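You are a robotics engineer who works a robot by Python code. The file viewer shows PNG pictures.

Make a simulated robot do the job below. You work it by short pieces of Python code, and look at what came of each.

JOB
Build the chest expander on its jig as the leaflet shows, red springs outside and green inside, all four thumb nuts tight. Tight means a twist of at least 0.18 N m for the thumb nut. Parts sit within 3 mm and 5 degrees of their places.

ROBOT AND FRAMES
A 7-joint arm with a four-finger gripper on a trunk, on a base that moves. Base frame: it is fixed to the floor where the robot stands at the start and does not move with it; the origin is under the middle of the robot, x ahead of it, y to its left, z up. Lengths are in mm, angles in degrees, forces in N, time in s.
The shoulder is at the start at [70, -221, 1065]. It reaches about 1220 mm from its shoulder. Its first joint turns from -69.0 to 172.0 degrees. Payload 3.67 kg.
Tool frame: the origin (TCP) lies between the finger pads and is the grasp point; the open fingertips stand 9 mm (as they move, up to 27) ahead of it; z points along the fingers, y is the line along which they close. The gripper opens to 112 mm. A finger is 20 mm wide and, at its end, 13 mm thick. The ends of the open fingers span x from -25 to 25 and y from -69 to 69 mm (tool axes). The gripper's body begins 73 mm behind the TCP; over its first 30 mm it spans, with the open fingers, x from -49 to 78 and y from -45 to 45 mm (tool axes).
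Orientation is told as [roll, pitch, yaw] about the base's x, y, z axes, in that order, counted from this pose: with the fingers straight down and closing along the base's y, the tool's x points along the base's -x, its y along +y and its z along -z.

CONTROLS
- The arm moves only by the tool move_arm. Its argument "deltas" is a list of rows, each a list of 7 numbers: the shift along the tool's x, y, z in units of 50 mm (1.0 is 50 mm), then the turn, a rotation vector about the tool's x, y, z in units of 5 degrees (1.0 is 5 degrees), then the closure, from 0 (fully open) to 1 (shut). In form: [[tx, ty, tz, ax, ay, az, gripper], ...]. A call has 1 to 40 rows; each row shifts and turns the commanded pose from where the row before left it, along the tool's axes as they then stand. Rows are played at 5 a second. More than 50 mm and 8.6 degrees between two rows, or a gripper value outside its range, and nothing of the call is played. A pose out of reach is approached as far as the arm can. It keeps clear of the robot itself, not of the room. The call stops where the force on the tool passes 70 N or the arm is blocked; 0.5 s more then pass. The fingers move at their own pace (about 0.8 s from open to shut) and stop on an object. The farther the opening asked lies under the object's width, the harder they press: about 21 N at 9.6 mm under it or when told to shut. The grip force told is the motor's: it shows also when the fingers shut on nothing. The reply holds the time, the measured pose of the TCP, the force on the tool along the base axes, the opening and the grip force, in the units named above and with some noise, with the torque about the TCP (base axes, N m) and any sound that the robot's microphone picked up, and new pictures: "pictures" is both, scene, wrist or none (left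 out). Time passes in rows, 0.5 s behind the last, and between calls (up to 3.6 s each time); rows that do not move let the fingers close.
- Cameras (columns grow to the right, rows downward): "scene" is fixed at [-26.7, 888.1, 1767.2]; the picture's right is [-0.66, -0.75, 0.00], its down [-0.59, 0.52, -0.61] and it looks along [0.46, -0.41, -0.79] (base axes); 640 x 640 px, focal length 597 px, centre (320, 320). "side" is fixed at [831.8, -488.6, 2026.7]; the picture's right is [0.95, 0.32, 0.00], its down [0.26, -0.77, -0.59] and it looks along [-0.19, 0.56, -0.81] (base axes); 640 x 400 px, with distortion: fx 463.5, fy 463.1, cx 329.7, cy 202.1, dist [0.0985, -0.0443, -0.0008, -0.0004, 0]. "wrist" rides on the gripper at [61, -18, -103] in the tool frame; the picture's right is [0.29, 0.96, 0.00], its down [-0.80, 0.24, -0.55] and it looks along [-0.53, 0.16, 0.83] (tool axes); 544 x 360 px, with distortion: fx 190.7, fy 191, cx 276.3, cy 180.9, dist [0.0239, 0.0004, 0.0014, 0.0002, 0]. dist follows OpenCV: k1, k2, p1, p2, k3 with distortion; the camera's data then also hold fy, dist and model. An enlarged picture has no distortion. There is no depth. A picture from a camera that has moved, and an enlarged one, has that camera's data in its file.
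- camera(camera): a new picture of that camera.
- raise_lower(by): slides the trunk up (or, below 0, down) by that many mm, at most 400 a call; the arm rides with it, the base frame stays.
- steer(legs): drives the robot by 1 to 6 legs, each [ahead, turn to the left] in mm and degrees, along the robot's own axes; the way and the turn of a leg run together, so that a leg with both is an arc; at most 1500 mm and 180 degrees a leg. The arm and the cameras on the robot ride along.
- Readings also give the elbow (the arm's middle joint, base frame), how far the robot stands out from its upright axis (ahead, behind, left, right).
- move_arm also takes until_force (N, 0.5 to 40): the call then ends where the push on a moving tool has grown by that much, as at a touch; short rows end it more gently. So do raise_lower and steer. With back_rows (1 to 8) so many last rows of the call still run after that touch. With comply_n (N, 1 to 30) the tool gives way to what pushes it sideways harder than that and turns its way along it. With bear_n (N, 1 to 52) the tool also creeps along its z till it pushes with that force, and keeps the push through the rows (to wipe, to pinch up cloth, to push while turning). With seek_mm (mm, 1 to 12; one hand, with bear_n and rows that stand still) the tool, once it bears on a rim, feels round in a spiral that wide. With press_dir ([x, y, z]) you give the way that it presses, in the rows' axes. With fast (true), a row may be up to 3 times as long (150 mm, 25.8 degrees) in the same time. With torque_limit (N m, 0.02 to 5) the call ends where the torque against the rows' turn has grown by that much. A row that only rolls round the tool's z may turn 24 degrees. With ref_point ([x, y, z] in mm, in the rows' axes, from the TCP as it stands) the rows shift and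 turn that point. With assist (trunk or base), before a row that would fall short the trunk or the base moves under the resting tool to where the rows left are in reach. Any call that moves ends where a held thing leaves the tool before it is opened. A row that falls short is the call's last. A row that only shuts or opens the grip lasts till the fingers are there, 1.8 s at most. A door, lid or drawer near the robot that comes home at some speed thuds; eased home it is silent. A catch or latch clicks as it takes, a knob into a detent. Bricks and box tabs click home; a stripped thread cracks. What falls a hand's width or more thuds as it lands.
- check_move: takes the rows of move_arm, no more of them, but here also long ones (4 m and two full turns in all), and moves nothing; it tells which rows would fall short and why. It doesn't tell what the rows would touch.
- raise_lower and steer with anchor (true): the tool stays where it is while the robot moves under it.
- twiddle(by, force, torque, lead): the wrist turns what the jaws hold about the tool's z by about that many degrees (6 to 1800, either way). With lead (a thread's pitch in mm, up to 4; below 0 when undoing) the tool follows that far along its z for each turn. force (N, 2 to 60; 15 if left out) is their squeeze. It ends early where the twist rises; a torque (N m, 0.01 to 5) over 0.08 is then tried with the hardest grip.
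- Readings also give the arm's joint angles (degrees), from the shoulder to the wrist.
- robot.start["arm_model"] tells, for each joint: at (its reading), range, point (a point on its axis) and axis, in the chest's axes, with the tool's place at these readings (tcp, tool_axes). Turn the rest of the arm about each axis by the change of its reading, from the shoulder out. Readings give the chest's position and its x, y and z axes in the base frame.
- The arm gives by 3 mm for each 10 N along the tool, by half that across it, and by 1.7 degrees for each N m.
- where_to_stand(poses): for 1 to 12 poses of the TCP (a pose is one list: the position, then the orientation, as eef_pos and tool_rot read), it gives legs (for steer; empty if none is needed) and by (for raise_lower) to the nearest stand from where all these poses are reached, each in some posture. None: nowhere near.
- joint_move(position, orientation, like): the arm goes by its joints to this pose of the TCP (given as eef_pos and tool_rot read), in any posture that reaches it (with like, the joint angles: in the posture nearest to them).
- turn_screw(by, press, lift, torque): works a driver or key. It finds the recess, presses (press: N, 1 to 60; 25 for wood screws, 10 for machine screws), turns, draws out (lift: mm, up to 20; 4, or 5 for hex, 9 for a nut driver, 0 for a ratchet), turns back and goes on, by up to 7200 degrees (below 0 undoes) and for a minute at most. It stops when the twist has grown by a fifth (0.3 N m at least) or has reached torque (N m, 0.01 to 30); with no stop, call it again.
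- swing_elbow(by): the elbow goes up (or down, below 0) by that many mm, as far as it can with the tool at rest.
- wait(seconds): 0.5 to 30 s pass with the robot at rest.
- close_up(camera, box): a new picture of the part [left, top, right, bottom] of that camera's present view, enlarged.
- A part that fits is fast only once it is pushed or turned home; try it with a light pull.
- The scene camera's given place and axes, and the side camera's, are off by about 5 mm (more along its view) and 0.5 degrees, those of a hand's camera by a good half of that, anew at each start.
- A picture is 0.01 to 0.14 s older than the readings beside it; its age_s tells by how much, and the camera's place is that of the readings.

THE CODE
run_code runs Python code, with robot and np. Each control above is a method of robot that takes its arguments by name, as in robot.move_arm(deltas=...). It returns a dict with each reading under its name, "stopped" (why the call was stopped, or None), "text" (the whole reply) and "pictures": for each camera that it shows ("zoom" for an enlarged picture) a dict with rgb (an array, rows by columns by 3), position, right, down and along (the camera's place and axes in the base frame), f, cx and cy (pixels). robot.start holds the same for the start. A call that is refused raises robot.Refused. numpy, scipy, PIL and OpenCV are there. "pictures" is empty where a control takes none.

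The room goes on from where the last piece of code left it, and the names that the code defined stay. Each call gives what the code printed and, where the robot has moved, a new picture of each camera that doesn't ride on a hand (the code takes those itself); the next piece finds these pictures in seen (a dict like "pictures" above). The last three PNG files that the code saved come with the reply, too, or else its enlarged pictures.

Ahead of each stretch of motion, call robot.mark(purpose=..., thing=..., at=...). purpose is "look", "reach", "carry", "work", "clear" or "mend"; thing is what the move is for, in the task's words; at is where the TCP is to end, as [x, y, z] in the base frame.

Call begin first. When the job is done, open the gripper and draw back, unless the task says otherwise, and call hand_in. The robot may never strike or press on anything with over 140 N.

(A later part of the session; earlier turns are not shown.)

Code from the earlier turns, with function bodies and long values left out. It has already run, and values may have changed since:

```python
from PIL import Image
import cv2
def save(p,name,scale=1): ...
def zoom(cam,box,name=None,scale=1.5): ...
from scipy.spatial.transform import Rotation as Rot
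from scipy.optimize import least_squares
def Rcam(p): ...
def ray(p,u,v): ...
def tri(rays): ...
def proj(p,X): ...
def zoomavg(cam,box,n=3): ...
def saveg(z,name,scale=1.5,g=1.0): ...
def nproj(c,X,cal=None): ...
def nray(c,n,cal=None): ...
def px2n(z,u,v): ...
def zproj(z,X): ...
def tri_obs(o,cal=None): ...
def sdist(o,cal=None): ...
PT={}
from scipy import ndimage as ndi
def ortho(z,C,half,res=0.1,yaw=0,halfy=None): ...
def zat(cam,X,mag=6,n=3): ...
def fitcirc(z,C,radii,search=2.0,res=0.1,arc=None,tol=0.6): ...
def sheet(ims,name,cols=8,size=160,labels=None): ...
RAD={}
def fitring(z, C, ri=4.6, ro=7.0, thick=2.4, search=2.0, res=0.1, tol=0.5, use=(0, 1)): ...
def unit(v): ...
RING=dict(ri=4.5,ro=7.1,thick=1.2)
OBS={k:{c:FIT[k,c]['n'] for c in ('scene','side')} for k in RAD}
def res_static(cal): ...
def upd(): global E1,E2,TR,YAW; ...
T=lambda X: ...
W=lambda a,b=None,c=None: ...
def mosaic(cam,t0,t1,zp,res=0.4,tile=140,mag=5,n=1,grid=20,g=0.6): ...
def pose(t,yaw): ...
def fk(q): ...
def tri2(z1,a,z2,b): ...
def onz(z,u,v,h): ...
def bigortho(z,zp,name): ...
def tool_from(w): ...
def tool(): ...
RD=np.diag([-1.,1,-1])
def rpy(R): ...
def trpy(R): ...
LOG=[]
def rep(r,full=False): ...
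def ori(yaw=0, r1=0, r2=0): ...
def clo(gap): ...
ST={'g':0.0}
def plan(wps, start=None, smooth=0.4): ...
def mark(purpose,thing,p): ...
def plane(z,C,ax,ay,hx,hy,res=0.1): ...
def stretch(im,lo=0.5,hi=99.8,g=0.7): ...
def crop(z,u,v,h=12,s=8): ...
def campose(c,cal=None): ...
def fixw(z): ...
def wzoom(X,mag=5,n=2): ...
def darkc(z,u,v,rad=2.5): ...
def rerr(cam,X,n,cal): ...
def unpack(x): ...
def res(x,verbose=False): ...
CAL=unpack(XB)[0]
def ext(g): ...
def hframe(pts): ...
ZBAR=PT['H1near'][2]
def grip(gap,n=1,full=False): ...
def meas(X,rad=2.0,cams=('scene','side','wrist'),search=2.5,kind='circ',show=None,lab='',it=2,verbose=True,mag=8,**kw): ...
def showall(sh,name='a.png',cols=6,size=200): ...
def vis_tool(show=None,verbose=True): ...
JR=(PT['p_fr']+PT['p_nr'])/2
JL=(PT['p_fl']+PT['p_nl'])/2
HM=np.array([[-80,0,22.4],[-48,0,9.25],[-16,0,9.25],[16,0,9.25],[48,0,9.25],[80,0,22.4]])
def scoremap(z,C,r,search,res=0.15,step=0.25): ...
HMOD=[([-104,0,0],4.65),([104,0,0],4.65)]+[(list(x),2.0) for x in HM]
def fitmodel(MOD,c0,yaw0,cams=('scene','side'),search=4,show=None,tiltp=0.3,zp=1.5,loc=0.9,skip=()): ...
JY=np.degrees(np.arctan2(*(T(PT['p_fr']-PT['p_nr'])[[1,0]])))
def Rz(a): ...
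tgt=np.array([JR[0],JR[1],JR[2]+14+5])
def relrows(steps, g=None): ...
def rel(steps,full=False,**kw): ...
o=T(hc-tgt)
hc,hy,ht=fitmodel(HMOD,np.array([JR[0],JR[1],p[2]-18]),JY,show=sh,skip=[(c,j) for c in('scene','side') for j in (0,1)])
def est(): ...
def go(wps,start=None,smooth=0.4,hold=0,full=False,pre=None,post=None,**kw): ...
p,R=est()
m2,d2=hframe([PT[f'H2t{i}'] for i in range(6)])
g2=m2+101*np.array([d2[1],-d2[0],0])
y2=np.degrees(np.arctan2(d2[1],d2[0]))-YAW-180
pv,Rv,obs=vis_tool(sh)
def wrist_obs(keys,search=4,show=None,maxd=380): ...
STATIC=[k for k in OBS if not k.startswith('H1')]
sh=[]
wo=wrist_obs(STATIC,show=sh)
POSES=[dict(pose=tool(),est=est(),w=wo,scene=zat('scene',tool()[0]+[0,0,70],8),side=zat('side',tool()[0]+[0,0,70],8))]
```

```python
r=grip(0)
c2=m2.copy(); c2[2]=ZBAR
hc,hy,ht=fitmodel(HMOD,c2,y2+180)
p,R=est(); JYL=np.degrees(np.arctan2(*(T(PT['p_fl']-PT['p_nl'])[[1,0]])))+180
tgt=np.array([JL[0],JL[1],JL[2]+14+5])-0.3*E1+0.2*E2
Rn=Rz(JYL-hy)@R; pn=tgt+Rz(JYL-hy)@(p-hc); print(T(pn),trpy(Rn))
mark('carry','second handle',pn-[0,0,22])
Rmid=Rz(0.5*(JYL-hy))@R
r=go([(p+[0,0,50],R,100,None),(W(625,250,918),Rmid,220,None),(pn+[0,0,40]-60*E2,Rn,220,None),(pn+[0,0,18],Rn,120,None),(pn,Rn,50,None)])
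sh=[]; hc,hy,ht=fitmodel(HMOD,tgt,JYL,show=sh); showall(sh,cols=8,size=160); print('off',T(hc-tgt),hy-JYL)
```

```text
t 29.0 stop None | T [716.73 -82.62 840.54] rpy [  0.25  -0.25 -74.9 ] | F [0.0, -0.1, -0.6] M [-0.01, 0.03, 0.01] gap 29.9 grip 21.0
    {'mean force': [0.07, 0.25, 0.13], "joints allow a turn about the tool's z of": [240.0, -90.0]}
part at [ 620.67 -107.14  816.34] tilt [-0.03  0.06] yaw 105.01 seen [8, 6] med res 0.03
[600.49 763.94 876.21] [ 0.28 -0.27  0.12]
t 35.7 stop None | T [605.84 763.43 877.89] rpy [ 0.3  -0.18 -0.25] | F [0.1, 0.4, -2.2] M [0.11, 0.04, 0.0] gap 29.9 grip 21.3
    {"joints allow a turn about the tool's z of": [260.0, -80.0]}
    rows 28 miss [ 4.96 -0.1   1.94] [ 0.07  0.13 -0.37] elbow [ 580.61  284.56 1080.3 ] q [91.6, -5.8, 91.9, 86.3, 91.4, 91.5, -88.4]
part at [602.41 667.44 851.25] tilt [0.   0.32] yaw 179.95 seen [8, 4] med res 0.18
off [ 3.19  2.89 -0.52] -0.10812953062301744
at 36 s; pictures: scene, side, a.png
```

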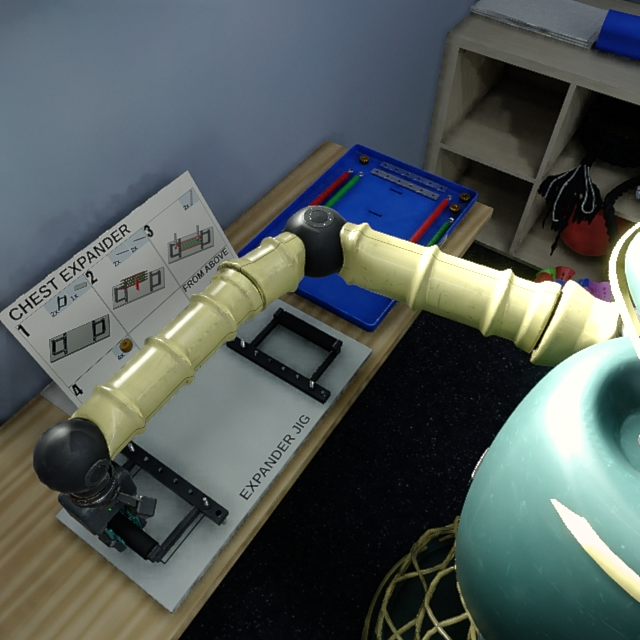

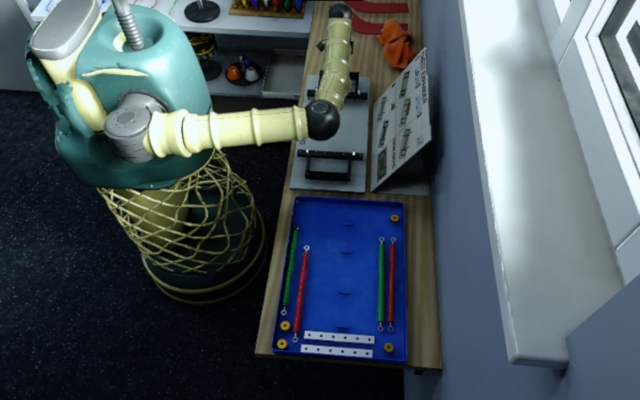

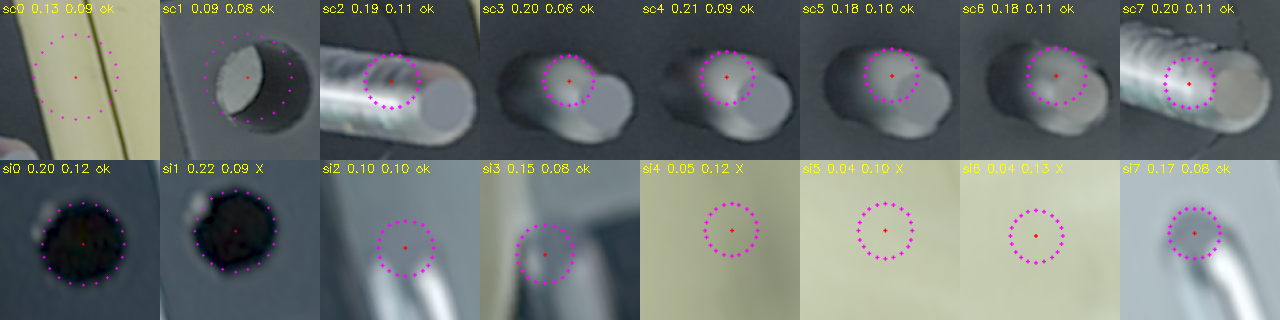

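```python
p,R=est()
KF=dict(p=p.copy(),R=TR@Rot.from_euler('xyz',[0.37,-0.2,-0.22],degrees=True).as_matrix()@RD,P=np.diag([0.8**2]*3+list(np.radians([0.1,0.15,0.1])**2)))
def skew(v): return np.array([[0,-v[2],v[1]],[v[2],0,-v[0]],[-v[1],v[0],0]])
def kf_update(sp=0.9):
    p,R=est(); y=np.r_[p-KF['p'],Rot.from_matrix(R@KF['R'].T).as_rotvec()]
    N=np.diag([sp**2]*3+[np.radians(0.22)**2]*3); K=KF['P']@np.linalg.inv(KF['P']+N); d=K@y
    KF['p']=KF['p']+d[:3]; KF['R']=Rot.from_rotvec(d[3:]).as_matrix()@KF['R']; KF['P']=(np.eye(6)-K)@KF['P']
    return y
def kf_reset(rot=True):
    p,R=est(); KF['p']=p
    if rot: KF['R']=R; KF['P']=np.diag([0.9**2]*3+[np.radians(0.2)**2]*3)
    else: KF['P'][:3,:]=0;KF['P'][:,:3]=0;KF['P'][:3,:3]=np.eye(3)*0.8
import re
def play(rows,full=False,**kw):
    r=robot.move_arm(deltas=rows,**kw); rep(r,full)
    n=len(rows); stop=None
    if r['stopped']:
        m=re.search(r'row (\d+)',r['stopped']); stop=int(m.group(1)) if m else n
    ST['g']=rows[(stop or n)-1][6]
    p,R=KF['p'].copy(),KF['R'].copy(); Q=np.zeros((6,6)); Q[:3,:3]=np.eye(3)*0.02; Q[3:,3:]=np.eye(3)*np.radians(0.015)**2
    nb=kw.get('back_rows',0)
    for i,row in enumerate(rows):
        fr=1.0
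        if stop and i<n-nb:
            if i+1>stop: continue
            if i+1==stop:
                fr=0.5; d=R@np.array(row[:3])*50
                if np.linalg.norm(d)>0: Q[:3,:3]+=np.outer(unit(d),unit(d))*100
        p=p+R@np.array(row[:3])*50*fr; R=R@Rot.from_rotvec(np.radians(np.array(row[3:6])*5*fr)).as_matrix()
    if 'bear_n' in kw: Q[:3,:3]+=np.outer(R[:,2],R[:,2])*400
    if 'seek_mm' in kw or 'comply_n' in kw: Q[:3,:3]+=np.eye(3)*25
    F=np.eye(6); F[:3,3:]=-skew(p-KF['p']); KF['P']=F@KF['P']@F.T+Q; KF['p'],KF['R']=p,R
    y=kf_update()
    print('    rows',n,'innov',T(y[:3]),T(np.degrees(y[3:])),'cmd',T(KF['p']),trpy(KF['R']),'q7',r['joint angles'][6])
    return r
def go(wps,smooth=0.4,hold=0,full=False,pre=None,post=None,**kw):
    if pre is not None: ST['g']=clo(pre)
    rows,path,end=plan(wps,(KF['p'],KF['R']),smooth)
    if pre is not None: rows=[[0,0,0,0,0,0,clo(pre)]]+rows
    if post is not None: rows+=[[0,0,0,0,0,0,rows[-1][6]],[0,0,0,0,0,0,clo(post)]]
    rows+= [[0,0,0,0,0,0,rows[-1][6]]]*hold
    return play(rows,full,**kw)
def relrows(steps,g=None):
    R=KF['R'].copy(); rows=[]; gg=ST['g'] if g is None else g
    for st in steps:
        d=TR@np.array(st[0],float); w=TR@np.array(st[1],float) if len(st)>1 and st[1] is not None else np.zeros(3)
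        if len(st)>2 and st[2] is not None: gg=st[2]
        rows.append([float(x) for x in np.r_[R.T@d/50,R.T@w/5,gg]]); R=Rot.from_rotvec(np.radians(w)).as_matrix()@R
    return rows
def rel(steps,full=False,**kw): return play(relrows(steps),full,**kw)
def grip(gap,n=1,full=False): return play([[0,0,0,0,0,0,clo(gap)]]*n,full)
sh=[]; hc,hy,ht=fitmodel(HMOD,tgt+W(5,0.5,1.8),JYL-0.2,show=sh,search=2,skip=[('scene',0)]); showall(sh,cols=8,size=160); print('off',T(hc-tgt),hy-JYL)
```

```text
part at [603.8  665.63 852.83] tilt [0.06 0.03] yaw 179.7 seen [7, 3] med res 0.06
off [4.58 1.09 1.06] -0.35418779363152453
at 36 s; pictures: a.png
```

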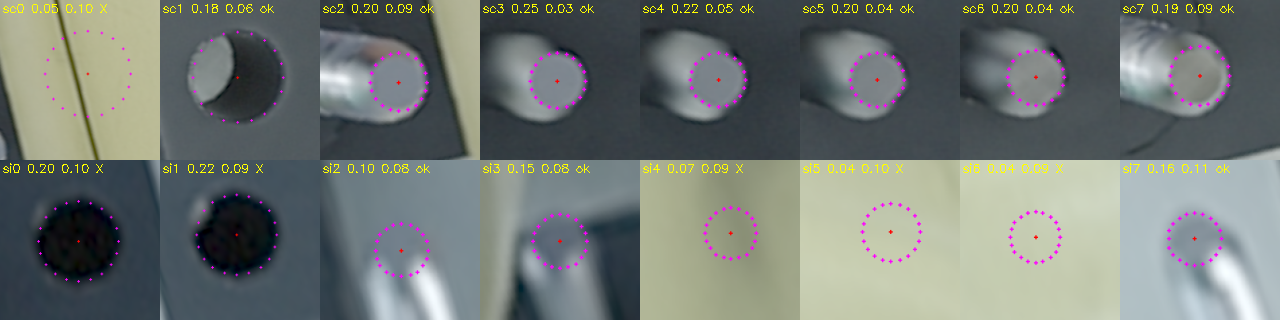

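```python
def corr(hc,hy,tgt,ty,dz,tilt=None):
    p,R=est(); w=np.array([0,0,ty-hy],float)
    if tilt is not None: w[:2]=-np.array(tilt)
    Q=Rot.from_rotvec(np.radians(TR@w)).as_matrix()
    d=T(tgt-(p+Q@(hc-p))); d[2]=dz
    return (d,w)
r=rel([corr(hc,hy,tgt,JYL,-3.5)])
hc,hy,ht=fitmodel(HMOD,np.r_[tgt[:2],hc[2]-3.5],JYL,search=2,skip=[('scene',0)]); print('off',T(hc-tgt),hy-JYL)
if np.linalg.norm((hc-tgt)[:2])<1.8:
    n=hc[2]-829.5
    r=rel([corr(hc,hy,tgt,JYL,-2)]+[([0,0,-(n-2)/6],)]*6,until_force=9)
    sh=[];hc,hy,ht=fitmodel(HMOD[2:],np.r_[tgt[:2],829.6],JYL,search=2,show=sh); showall(sh); print('off',T(hc-JL),hy-JYL)
    saveg(zat('scene',hc,4,1),'b.png',1.4,0.7)
```

```text
t 36.3 stop None | T [599.29 763.72 873.73] rpy [ 0.45 -0.08  0.22] | F [0.8, -0.7, -2.4] M [0.06, 0.05, -0.02] gap 29.9 grip 21.2
    {"joints allow a turn about the tool's z of": [260.0, -80.0]}
    rows 1 innov [-0.9   1.11 -0.98] [0.11 0.11 0.1 ] cmd [599.85 763.26 874.21] [ 0.39 -0.16  0.15] q7 -88.2
part at [598.91 665.13 848.68] tilt [1.11 0.04] yaw 180.2 seen [7, 4] med res 0.11
off [-0.31  0.58 -3.09] 0.14618634794280183
t 38.1 stop None | T [599.28 763.05 853.73] rpy [ 0.45 -0.17  0.24] | F [-0.3, 0.6, -2.2] M [0.08, -0.01, -0.03] gap 29.9 grip 20.7
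    {"joints allow a turn about the tool's z of": [260.0, -80.0]}
    rows 7 innov [-0.49  0.25 -0.51] [0.03 0.03 0.19] cmd [600.25 762.76 854.86] [ 0.4  -0.15  0.03] q7 -88.2
part at [599.61 664.16 829.26] tilt [0.21 0.07] yaw 180.28 seen [6, 3] med res 0.09
off [ 0.09 -0.19 -3.51] 0.21984019468732185
at 38 s; pictures: scene, side, a.png, b.png
```

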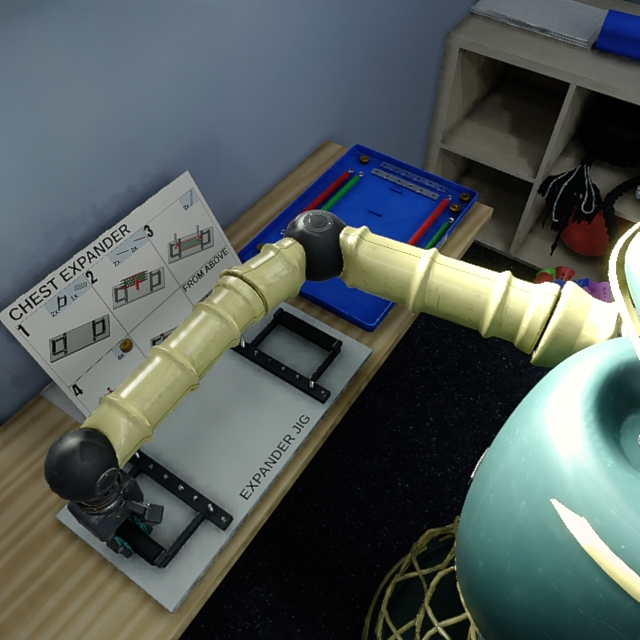

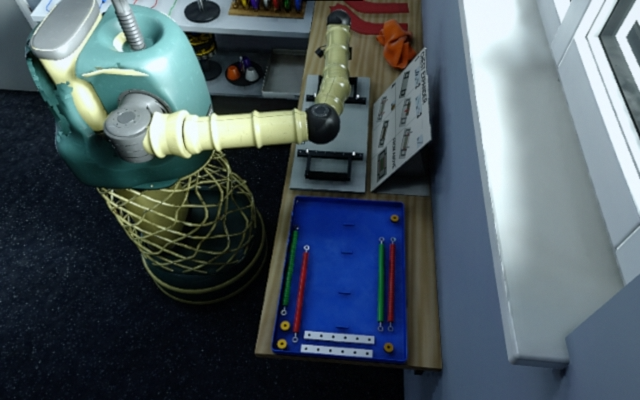

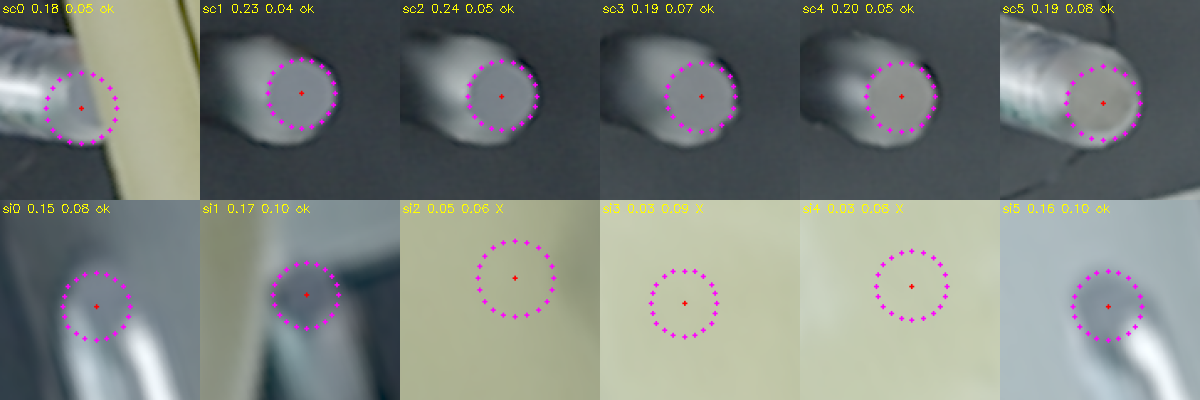

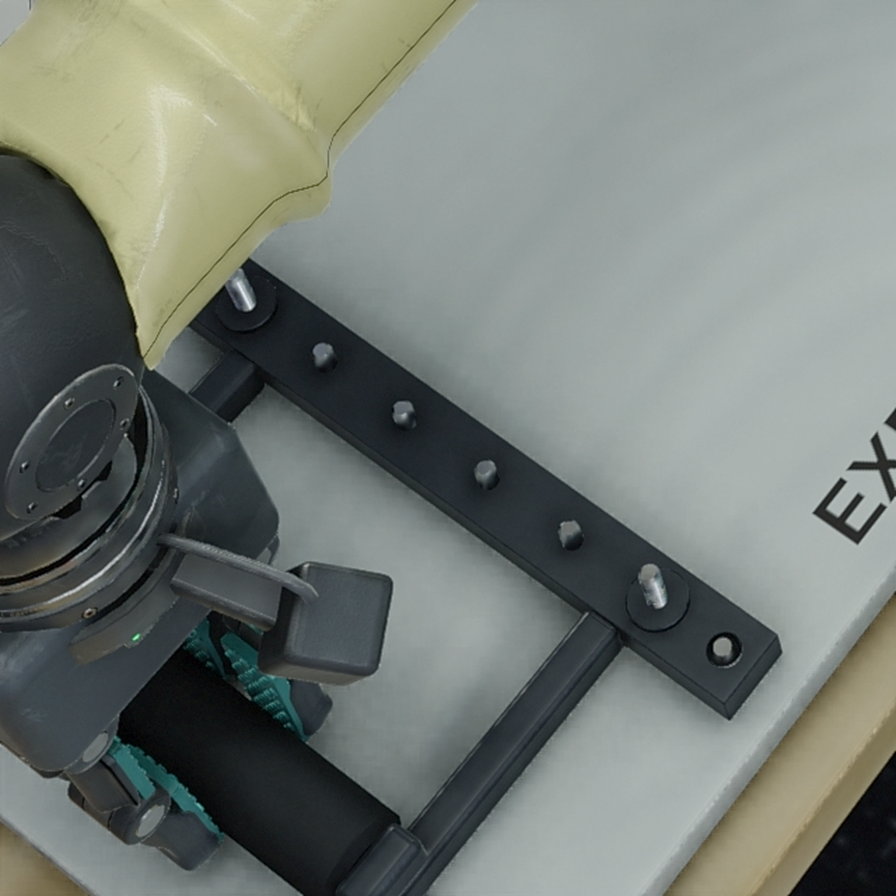

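```python
p,R=KF['p'].copy(),KF['R'].copy()
mark('clear','second handle',p+[0,0,50])
r=grip(42)
def spr(k):
    a,b=PT[k+'a'],PT[k+'b']; d=T(a-b); return (a+b)/2,np.degrees(np.arctan2(d[1],d[0]))
c,y=spr('R2'); ZS=832.0
g=np.r_[c[:2],ZS]
mark('reach','red spring',g)
r=go([(p+[0,0,50],R,110,None),(W(570,250,905),ori(-55),230,clo(26)),(g+[0,0,50]+25*E2,ori(y-180),230,None),(g+[0,0,30],ori(y-180),100,None),(g+[0,0,16],ori(y-180),50,None)])
STATIC=[k for k in OBS if k[0]!='H']
def wpose(keys,show=None,search=3,verbose=True):
    wo=wrist_obs(keys,search=search,show=show); p,R=tool(); pe,Re=est()
    def f(x):
        Q=Rot.from_rotvec(np.radians(x[3:])).as_matrix()
        rr=[rerr((p+x[:3]+Q@(c[0]-p),Q@c[1]),PT[k],n,CAL) for k,c,n in wo]
        return np.r_[np.ravel(rr)/0.15,(p+x[:3]-pe)/0.8,(x[3:]-np.degrees(Rot.from_matrix(Re@R.T).as_rotvec()))/0.1]
    s=least_squares(f,np.zeros(6),loss='soft_l1'); s=least_squares(f,s.x,loss='cauchy',f_scale=2)
    pv,Rv=p+s.x[:3],Rot.from_rotvec(np.radians(s.x[3:])).as_matrix()@R
    POSES.append(dict(pose=(p,R),est=(pe,Re),w=[(k,c,n) for k,c,n in wo],cmd=(KF['p'].copy(),KF['R'].copy()),vis=(pv,Rv)))
    if verbose: print('wrist pose',T(pv),trpy(Rv),'vs est',T(pv-pe),'vs cmd',T(pv-KF['p']),'n',len(wo),'med',round(float(np.median(np.abs(s.fun[:-6]))*0.15),2) if wo else None)
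    return pv,Rv
sh=[]; pv,Rv=wpose(STATIC,sh); showall(sh,cols=8,size=160); print(T(pv-g))
hL=fitmodel(HMOD[2:],W(599.5,664.2,829.4),180.2,search=2); hR=fitmodel(HMOD[2:],W(599,384.5,829.4),0,search=2)
saveg(wzoom(c,3,1),'b.png',2,0.7)
```

```text
t 38.7 stop None | T [599.36 763.   853.54] rpy [ 0.47 -0.18  0.26] | F [-0.2, 0.0, -0.3] M [0.0, 0.01, 0.02] gap 42.3 grip 0.1
    {'mean force': [-0.37, 0.02, -0.69], "joints allow a turn about the tool's z of": [260.0, -80.0]}
    rows 1 innov [-0.2   0.12 -0.54] [0.04 0.02 0.22] cmd [600.2  762.79 854.72] [ 0.41 -0.15  0.06] q7 -88.2
t 44.6 stop None | T [ 556.36 -123.37  850.27] rpy [ -0.13  -0.38 -89.84] | F [0.8, 0.4, -0.4] M [0.0, 0.02, 0.0] gap 25.6 grip 0.1
    {"joints allow a turn about the tool's z of": [230.0, -110.0]}
    rows 27 innov [ 0.27 -1.3   2.14] [-0.39  0.21  0.14] cmd [ 557.48 -122.06  849.68] [ -0.03  -0.1  -89.91] q7 -61.7
   S1near [-1.   -1.76]
wrist pose [ 557.58 -122.63  849.63] [ -0.22  -0.37 -89.79] vs est [ 0.12  0.41 -0.5 ] vs cmd [ 0.1  -0.58 -0.05] n 1 med 0.01
[ 0.39 -0.9  17.63]
part at [599.52 664.14 829.19] tilt [0.29 0.06] yaw 180.26 seen [6, 6] med res 0.07
part at [598.87 384.61 829.41] tilt [ 0.09 -0.04] yaw -0.05 seen [6, 6] med res 0.05
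at 45 s; pictures: scene, side, a.png, b.png
```

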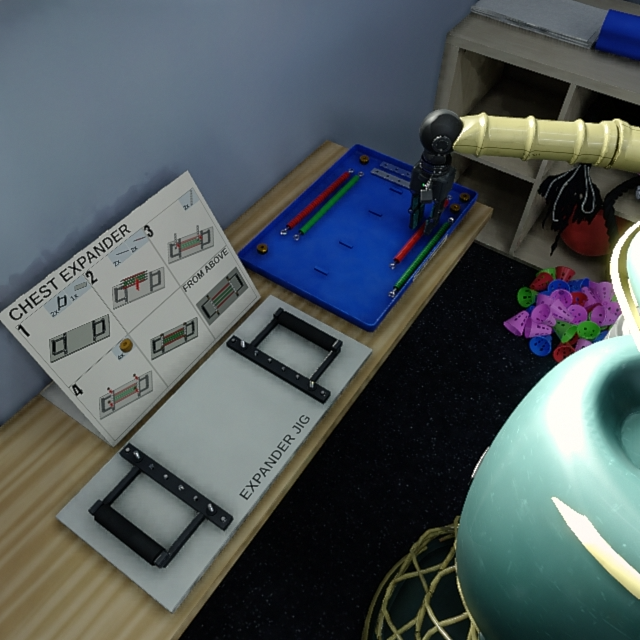

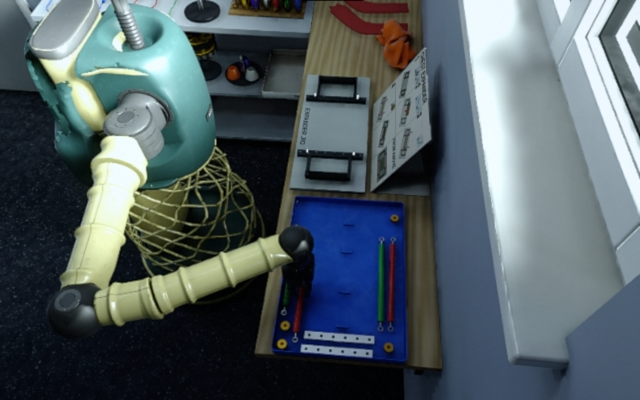

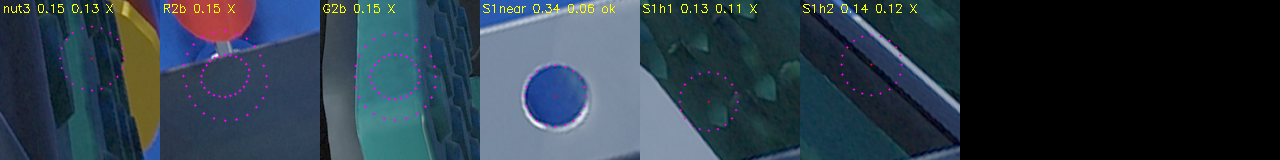

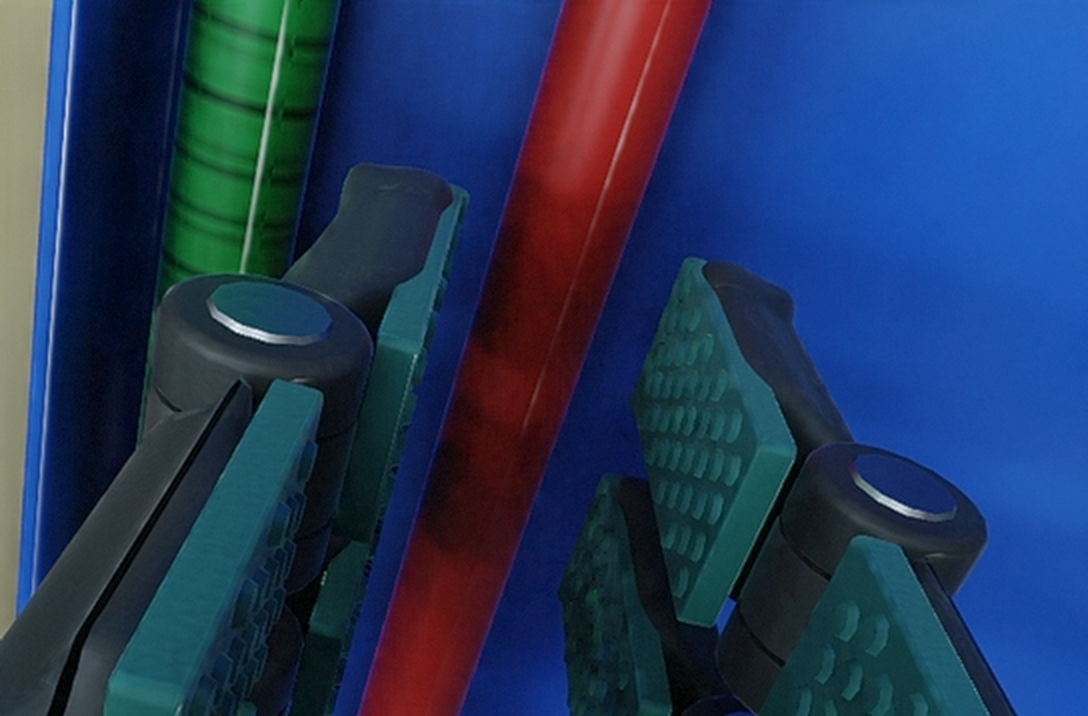

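```python
d=T(g-pv)
r=rel([([d[0],d[1],d[2]*0.5],[0.1,0.15,0]),([0,0,d[2]*0.35],),([0,0,d[2]*0.15],),([0,0,0],),([0,0,0],None,1.0)])
def ringscore(z,C,Rr,search,step=0.2,res=0.12,want=False):
    ri,ro,thick=4.5,7.1,1.2
    half=ro+search+3
    g=np.sqrt(np.clip(plane(z,C,Rr[:,0],-Rr[:,1],half,half,res),0,None)/255)
    gx=ndi.gaussian_filter(g,(2,2,0),order=(0,1,0)); gy=ndi.gaussian_filter(g,(2,2,0),order=(1,0,0))
    P,_=campose(z['cam']); v=(P-C)@Rr; shf=v[:2]/v[2]*thick/2
    th=np.radians(np.arange(0,360,7.5)); cs,sn=np.cos(th),-np.sin(th)
    e=np.abs(shf[0]*np.cos(th)+shf[1]*np.sin(th)); L2=min(shf@shf,16)
    prof=[-e+np.sqrt(ri**2-L2+e*e), e+np.sqrt(ro**2-L2+e*e)]; c0=half/res
    off=np.arange(-search,search+1e-6,step); ox,oy=np.meshgrid(off,off); sc=0
    for pr in prof:
        x=c0+(ox[...,None]+pr*cs)/res; y=c0+(oy[...,None]+pr*sn)/res; o=0
        for ch in range(3):
            a=ndi.map_coordinates(gx[...,ch],[y,x],order=1)*cs+ndi.map_coordinates(gy[...,ch],[y,x],order=1)*sn; o=o+a*a
        sc=sc+(o**0.25).mean(-1)
    i=np.unravel_index(sc.argmax(),sc.shape); X=C+ox[i]*Rr[:,0]-oy[i]*Rr[:,1]; vis=None
    if want:
        vis=(g*255).clip(0,255).astype(np.uint8).copy()
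        for pr in prof:
            for a in range(0,len(th),2): cv2.circle(vis,(int(round(c0+(ox[i]+pr[a]*cs[a])/res)),int(round(c0+(oy[i]+pr[a]*sn[a])/res))),1,(255,0,255),-1)
    return sc[i],X,vis
def eye(X,cams=('scene','side'),search=3,rolls=(-20,-10,-5,0,5,10,20),show=None,lab='',roll0=0):
    X=np.array(X,float); zs={c:(wzoom(X,6,1) if c=='wrist' else zat(c,X,8,2)) for c in cams}
    Rr=lambda a:TR@Rot.from_euler('y',a,degrees=True).as_matrix()
    first={c:ringscore(z,X,Rr(roll0),search) for c,z in zs.items()}
    good=[c for c in cams if first[c][0]>0.235]
    use=good or list(cams)
    tot=[sum(ringscore(zs[c],first[c][1],Rr(roll0+a),0.6,0.1)[0] for c in use) for a in rolls]; roll=roll0+rolls[int(np.argmax(tot))]
    fin={c:ringscore(zs[c],first[c][1],Rr(roll),0.6,0.05,want=True) for c in cams}
    if len(good)>1: X,e=tri([nray(zs[c]['cam'],nproj(zs[c]['cam'],fin[c][1])[0]) for c in good])
    elif good: X,e=fin[good[0]][1],[0]
    else: e=[9]
    if show is not None:
        for c in cams: show.append((fin[c][2],f'{lab} {c[:2]} {fin[c][0]:.2f}'))
    print(lab,T(X),'roll',roll,'res',np.round(e,2),good)
    return X,roll,[(zs[c]['cam'],nproj(zs[c]['cam'],fin[c][1])[0]) for c in good]
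sh=[]; ea=eye(PT['R2a'],show=sh,lab='a'); eb=eye(PT['R2b'],show=sh,lab='b'); showall(sh,cols=4,size=240)
```

```text
t 46.6 stop None | T [ 556.79 -121.2   832.1 ] rpy [ -0.35   0.08 -89.86] | F [0.4, -0.8, -0.4] M [-0.03, 0.01, 0.0] gap 15.7 grip 21.0
    {'mean force': [-0.21, 0.04, -0.34], "joints allow a turn about the tool's z of": [230.0, -110.0]}
    rows 5 innov [-0.03 -0.18  0.01] [0.09 0.25 0.1 ] cmd [ 557.1  -121.2   832.02] [ -0.22   0.01 -89.91] q7 -61.7
a [556.68  18.8  810.87] roll 0 res [0] ['scene']
b [ 557.72 -261.25  811.06] roll 0 res [0.04 0.04] ['scene', 'side']
at 47 s; pictures: scene, side, a.png
```

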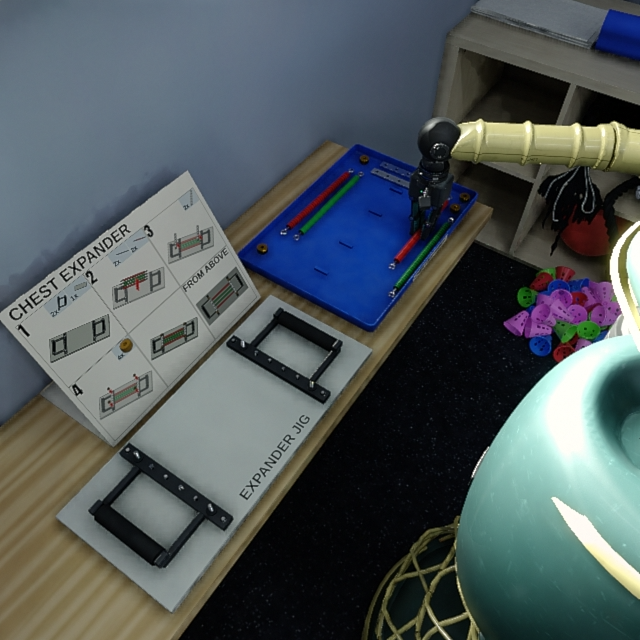

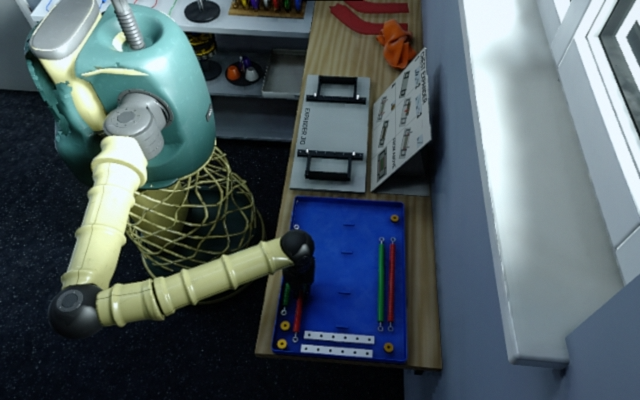

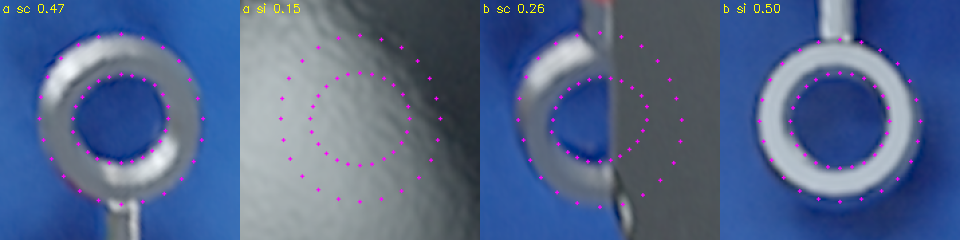

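```python
def hpts(h,flip):
    c,y,t=h; R=TR@Rz(y-(180 if flip else 0)); return np.array([c+R@m for m in HM])
PR=hpts(hR,False); PL=hpts(hL,True)
for i in range(6):
    PT[f'PR{i}']=PR[i]; PT[f'PL{i}']=PL[i]; RAD[f'PR{i}']=[2.0]; RAD[f'PL{i}']=[2.0]
def slot(i):
    d=T(PL[i]-PR[i]); return (PL[i]+PR[i])/2,np.degrees(np.arctan2(d[1],d[0]))
def sdir(y,pitch=0): return TR@np.array([np.cos(np.radians(y))*np.cos(np.radians(pitch)),np.sin(np.radians(y))*np.cos(np.radians(pitch)),np.sin(np.radians(pitch))])
def fitspring(c0,y0,show=None,search=3.5,zp=1.0,roll0=0,**kw):
    ea=eye(c0+140*sdir(y0),show=show,lab='a',search=search,roll0=roll0,**kw); eb=eye(c0-140*sdir(y0),show=show,lab='b',search=search,roll0=roll0,**kw)
    def f(x):
        d=sdir(y0+x[3],x[4])
        return np.r_[np.ravel([rerr(c,c0+x[:3]+sg*140.1*d,n,CAL) for sg,e in ((1,ea),(-1,eb)) for c,n in e[2]])/0.15,x/np.array([10,10,zp,3,0.25])]
    s=least_squares(f,np.zeros(5),loss='soft_l1'); c=c0+s.x[:3]
    print('spring at',T(c),'yaw',round(y0+s.x[3],2),'pitch',round(s.x[4],2),'res',np.round(s.fun[:-5]*0.15,2))
    return c,y0+s.x[3],s.x[4],(ea[1]+eb[1])/2
def carry_spring(c,y,i,name,roll=0,via=None):
    p,R=KF['p'].copy(),KF['R'].copy(); tc,ty=slot(i); tg=tc+[0,0,6.5]
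    Q=TR@Rot.from_euler('y',-roll,degrees=True).as_matrix()@TR.T@Rz(ty-y)
    Rn=Q@R; pn=tg+Q@(p-c)
    mark('carry',name,pn-[0,0,14])
    w=[(np.r_[p[:2],p[2]+45],R,100,None)]
    if via is not None: w.append((W(via[0],via[1],pn[2]+32),Rn,220,None))
    else: w.append((np.r_[(p+0.15*(pn-p))[:2],pn[2]+32],R,200,None))
    w+=[(pn+[0,0,32]-25*E2,Rn,230,None),(pn+[0,0,18],Rn,90,None),(pn,Rn,50,None)]
    go(w); return tg,ty
c,y,pt,ro=fitspring(*spr('R2'))
tg,ty=carry_spring(c,y,1,'red spring')
sh=[]; c,y,pt,ro=fitspring(tg,ty,show=sh); showall(sh,cols=4,size=240); print('off',T(c-tg),y-ty)
```

```text
a [556.63  18.86 810.94] roll 0 res [0] ['scene']
b [ 557.71 -261.25  811.08] roll 0 res [0.06 0.06] ['scene', 'side']
spring at [ 557.15 -121.15  811.06] yaw 90.23 pitch -0.01 res [-0.    0.   -0.06 -0.01 -0.06  0.01]
t 51.3 stop None | T [550.66 525.7  864.72] rpy [ -0.16   0.03 -90.27] | F [-0.7, 0.4, -2.0] M [0.02, 0.0, 0.03] gap 15.7 grip 21.2
    {"joints allow a turn about the tool's z of": [160.0, -170.0]}
    rows 22 innov [ 0.22  1.37 -0.75] [ 0.06 -0.04 -0.04] cmd [551.21 524.5  865.84] [ -0.21   0.   -90.28] q7 5.9
a [551.73 666.44 845.06] roll -5 res [0] ['scene']
b [550.17 386.89 845.05] roll -5 res [0] ['scene']
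spring at [551.15 526.39 844.53] yaw 89.77 pitch 0.23 res [-0.02  0.03  0.02 -0.03]
off [-0.04  2.09 -0.52] -0.0926998559927057
at 51 s; pictures: scene, side, a.png
```

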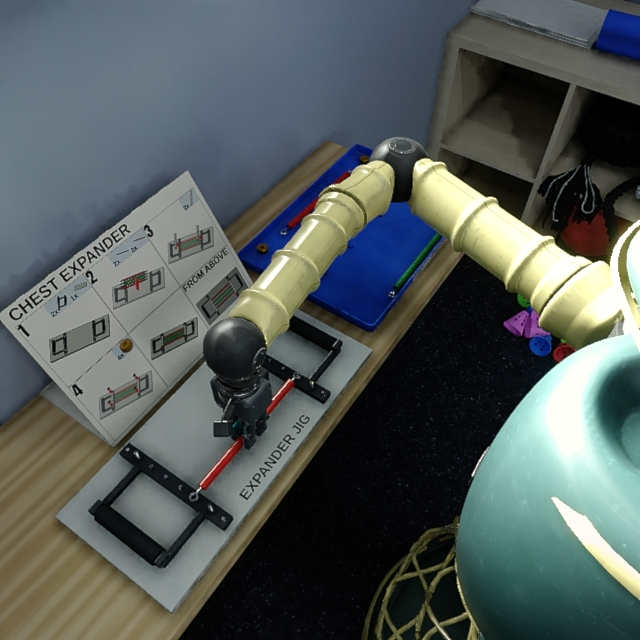

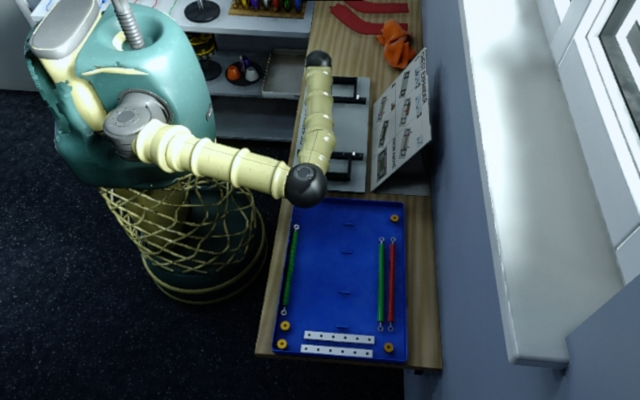

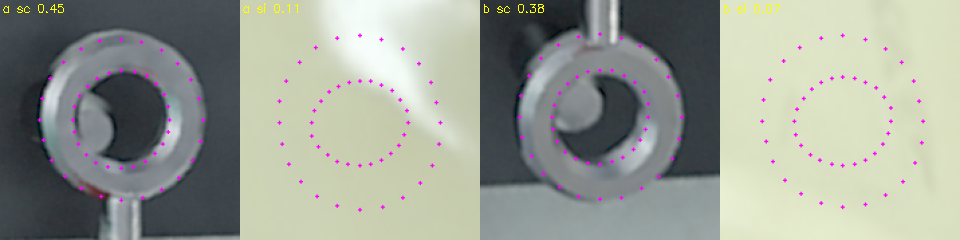

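```python
def lower_spring(c,y,tg,ty,roll=0,zend=830.8):
    d,w=corr(c,y,tg,ty,-3.0)
    n=c[2]-3-zend
    r=rel([(d,w)]+[([0,0,-n/4],)]*4,until_force=5)
    sh=[]; o=fitspring(np.r_[tg[:2],831.0],ty,show=sh,search=2.5,roll0=roll); print('off',T(o[0]-tg))
    ims=[stretch(zat('scene',np.r_[tg[:2],831]+sg*140*sdir(ty),24,2)['rgb']) for sg in (1,-1)]
    sheet(ims,'a.png',2,560)
    return o
o=lower_spring(c,y,tg,ty)
```

```text
t 52.8 stop None | T [551.9  524.82 851.93] rpy [ -0.2    0.1  -90.35] | F [-0.4, 0.9, 2.0] M [0.07, 0.06, 0.02] gap 15.7 grip 21.0
    {"joints allow a turn about the tool's z of": [160.0, -170.0]}
    rows 5 innov [0.25 1.87 1.31] [ 0.1  -0.06 -0.17] cmd [551.32 522.73 852.38] [ -0.21   0.01 -90.19] q7 5.9
a [551.98 664.74 831.  ] roll 0 res [0] ['scene']
b [550.17 384.14 831.  ] roll 0 res [0] ['scene']
spring at [550.94 524.62 831.35] yaw 89.58 pitch -0.14 res [ 0.02 -0.02 -0.01  0.02]
off [ -0.26   0.33 -13.7 ]
at 53 s; pictures: scene, side, a.png
```

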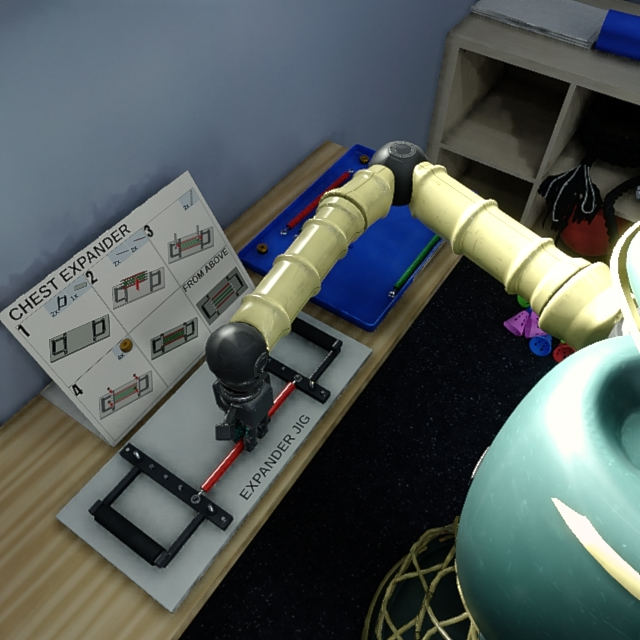

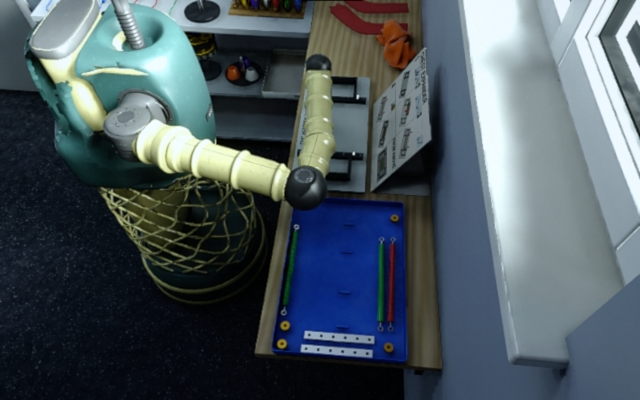

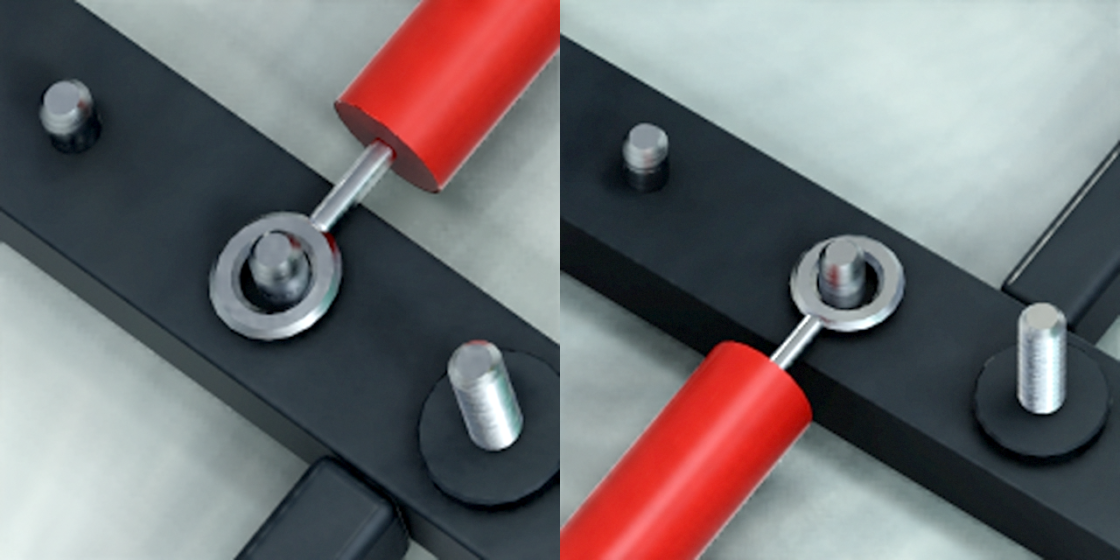

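```python
p,R=KF['p'].copy(),KF['R'].copy()
mark('clear','red spring',p+[0,0,45])
r=grip(20)
c,y=spr('G1'); g=np.r_[c[:2],833.5]+30*E2-1.0*E1
mark('reach','green spring',g)
r=go([(p+[0,0,45],R,110,None),(W(640,230,900),R,230,None),(g+[0,0,50]+20*E2-10*E1,ori(y-180),230,None),(g+[0,0,30],ori(y-180),100,None),(g+[0,0,16],ori(y-180),50,None)])
STATIC=[k for k in OBS if k[0]!='H' and k[:2]!='R2']
sh=[]; pv,Rv=wpose(STATIC,sh); print(T(pv-g))
p,R=est()
zc=zat('scene',p+[0,0,20],10,3); zd_=zat('side',p+[0,0,20],8,3)
A=stretch(plane(zc,p+26.5*R[:,0]-25*R[:,2],R[:,1],R[:,2],50,65,0.15),g=0.6); B=stretch(plane(zd_,p-26.5*R[:,0]-25*R[:,2],R[:,1],R[:,2],50,65,0.15),g=0.55)
Image.fromarray(np.hstack([A,B])).save('a.png'); print(A.shape)
saveg(wzoom(g-[0,0,10],3,1),'b.png',2,0.7)
```

```text
t 54.2 stop None | T [551.53 522.88 852.41] rpy [ -0.1    0.06 -90.44] | F [0.2, -0.8, 0.0] M [0.0, -0.03, -0.03] gap 19.8 grip 0.0
    {'mean force': [0.02, -0.08, 0.23], "joints allow a turn about the tool's z of": [160.0, -170.0]}
    rows 1 innov [ 0.05  0.15 -0.12] [ 0.06 -0.11 -0.2 ] cmd [551.34 522.76 852.35] [ -0.19   0.02 -90.2 ] q7 5.9
t 59.0 stop None | T [780.18 -45.62 850.49] rpy [ -0.02   0.   -89.85] | F [-0.5, 0.3, 0.7] M [-0.03, 0.01, 0.02] gap 19.8 grip 0.1
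    {"joints allow a turn about the tool's z of": [230.0, -110.0]}
    rows 20 innov [-0.64 -0.5   0.05] [-0.05  0.06  0.03] cmd [780.89 -44.87 849.51] [ -0.01  -0.   -89.94] q7 -61.7
   S1near [-1.77  2.93]
wrist pose [782.98 -46.65 850.73] [ -0.1   -0.1  -89.82] vs est [ 2.53 -1.4   1.19] vs cmd [ 2.09 -1.78  1.22] n 1 med 0.04
[ 1.89 -1.9  17.23]
(867, 667, 3)
at 59 s; pictures: scene, side, a.png, b.png
```

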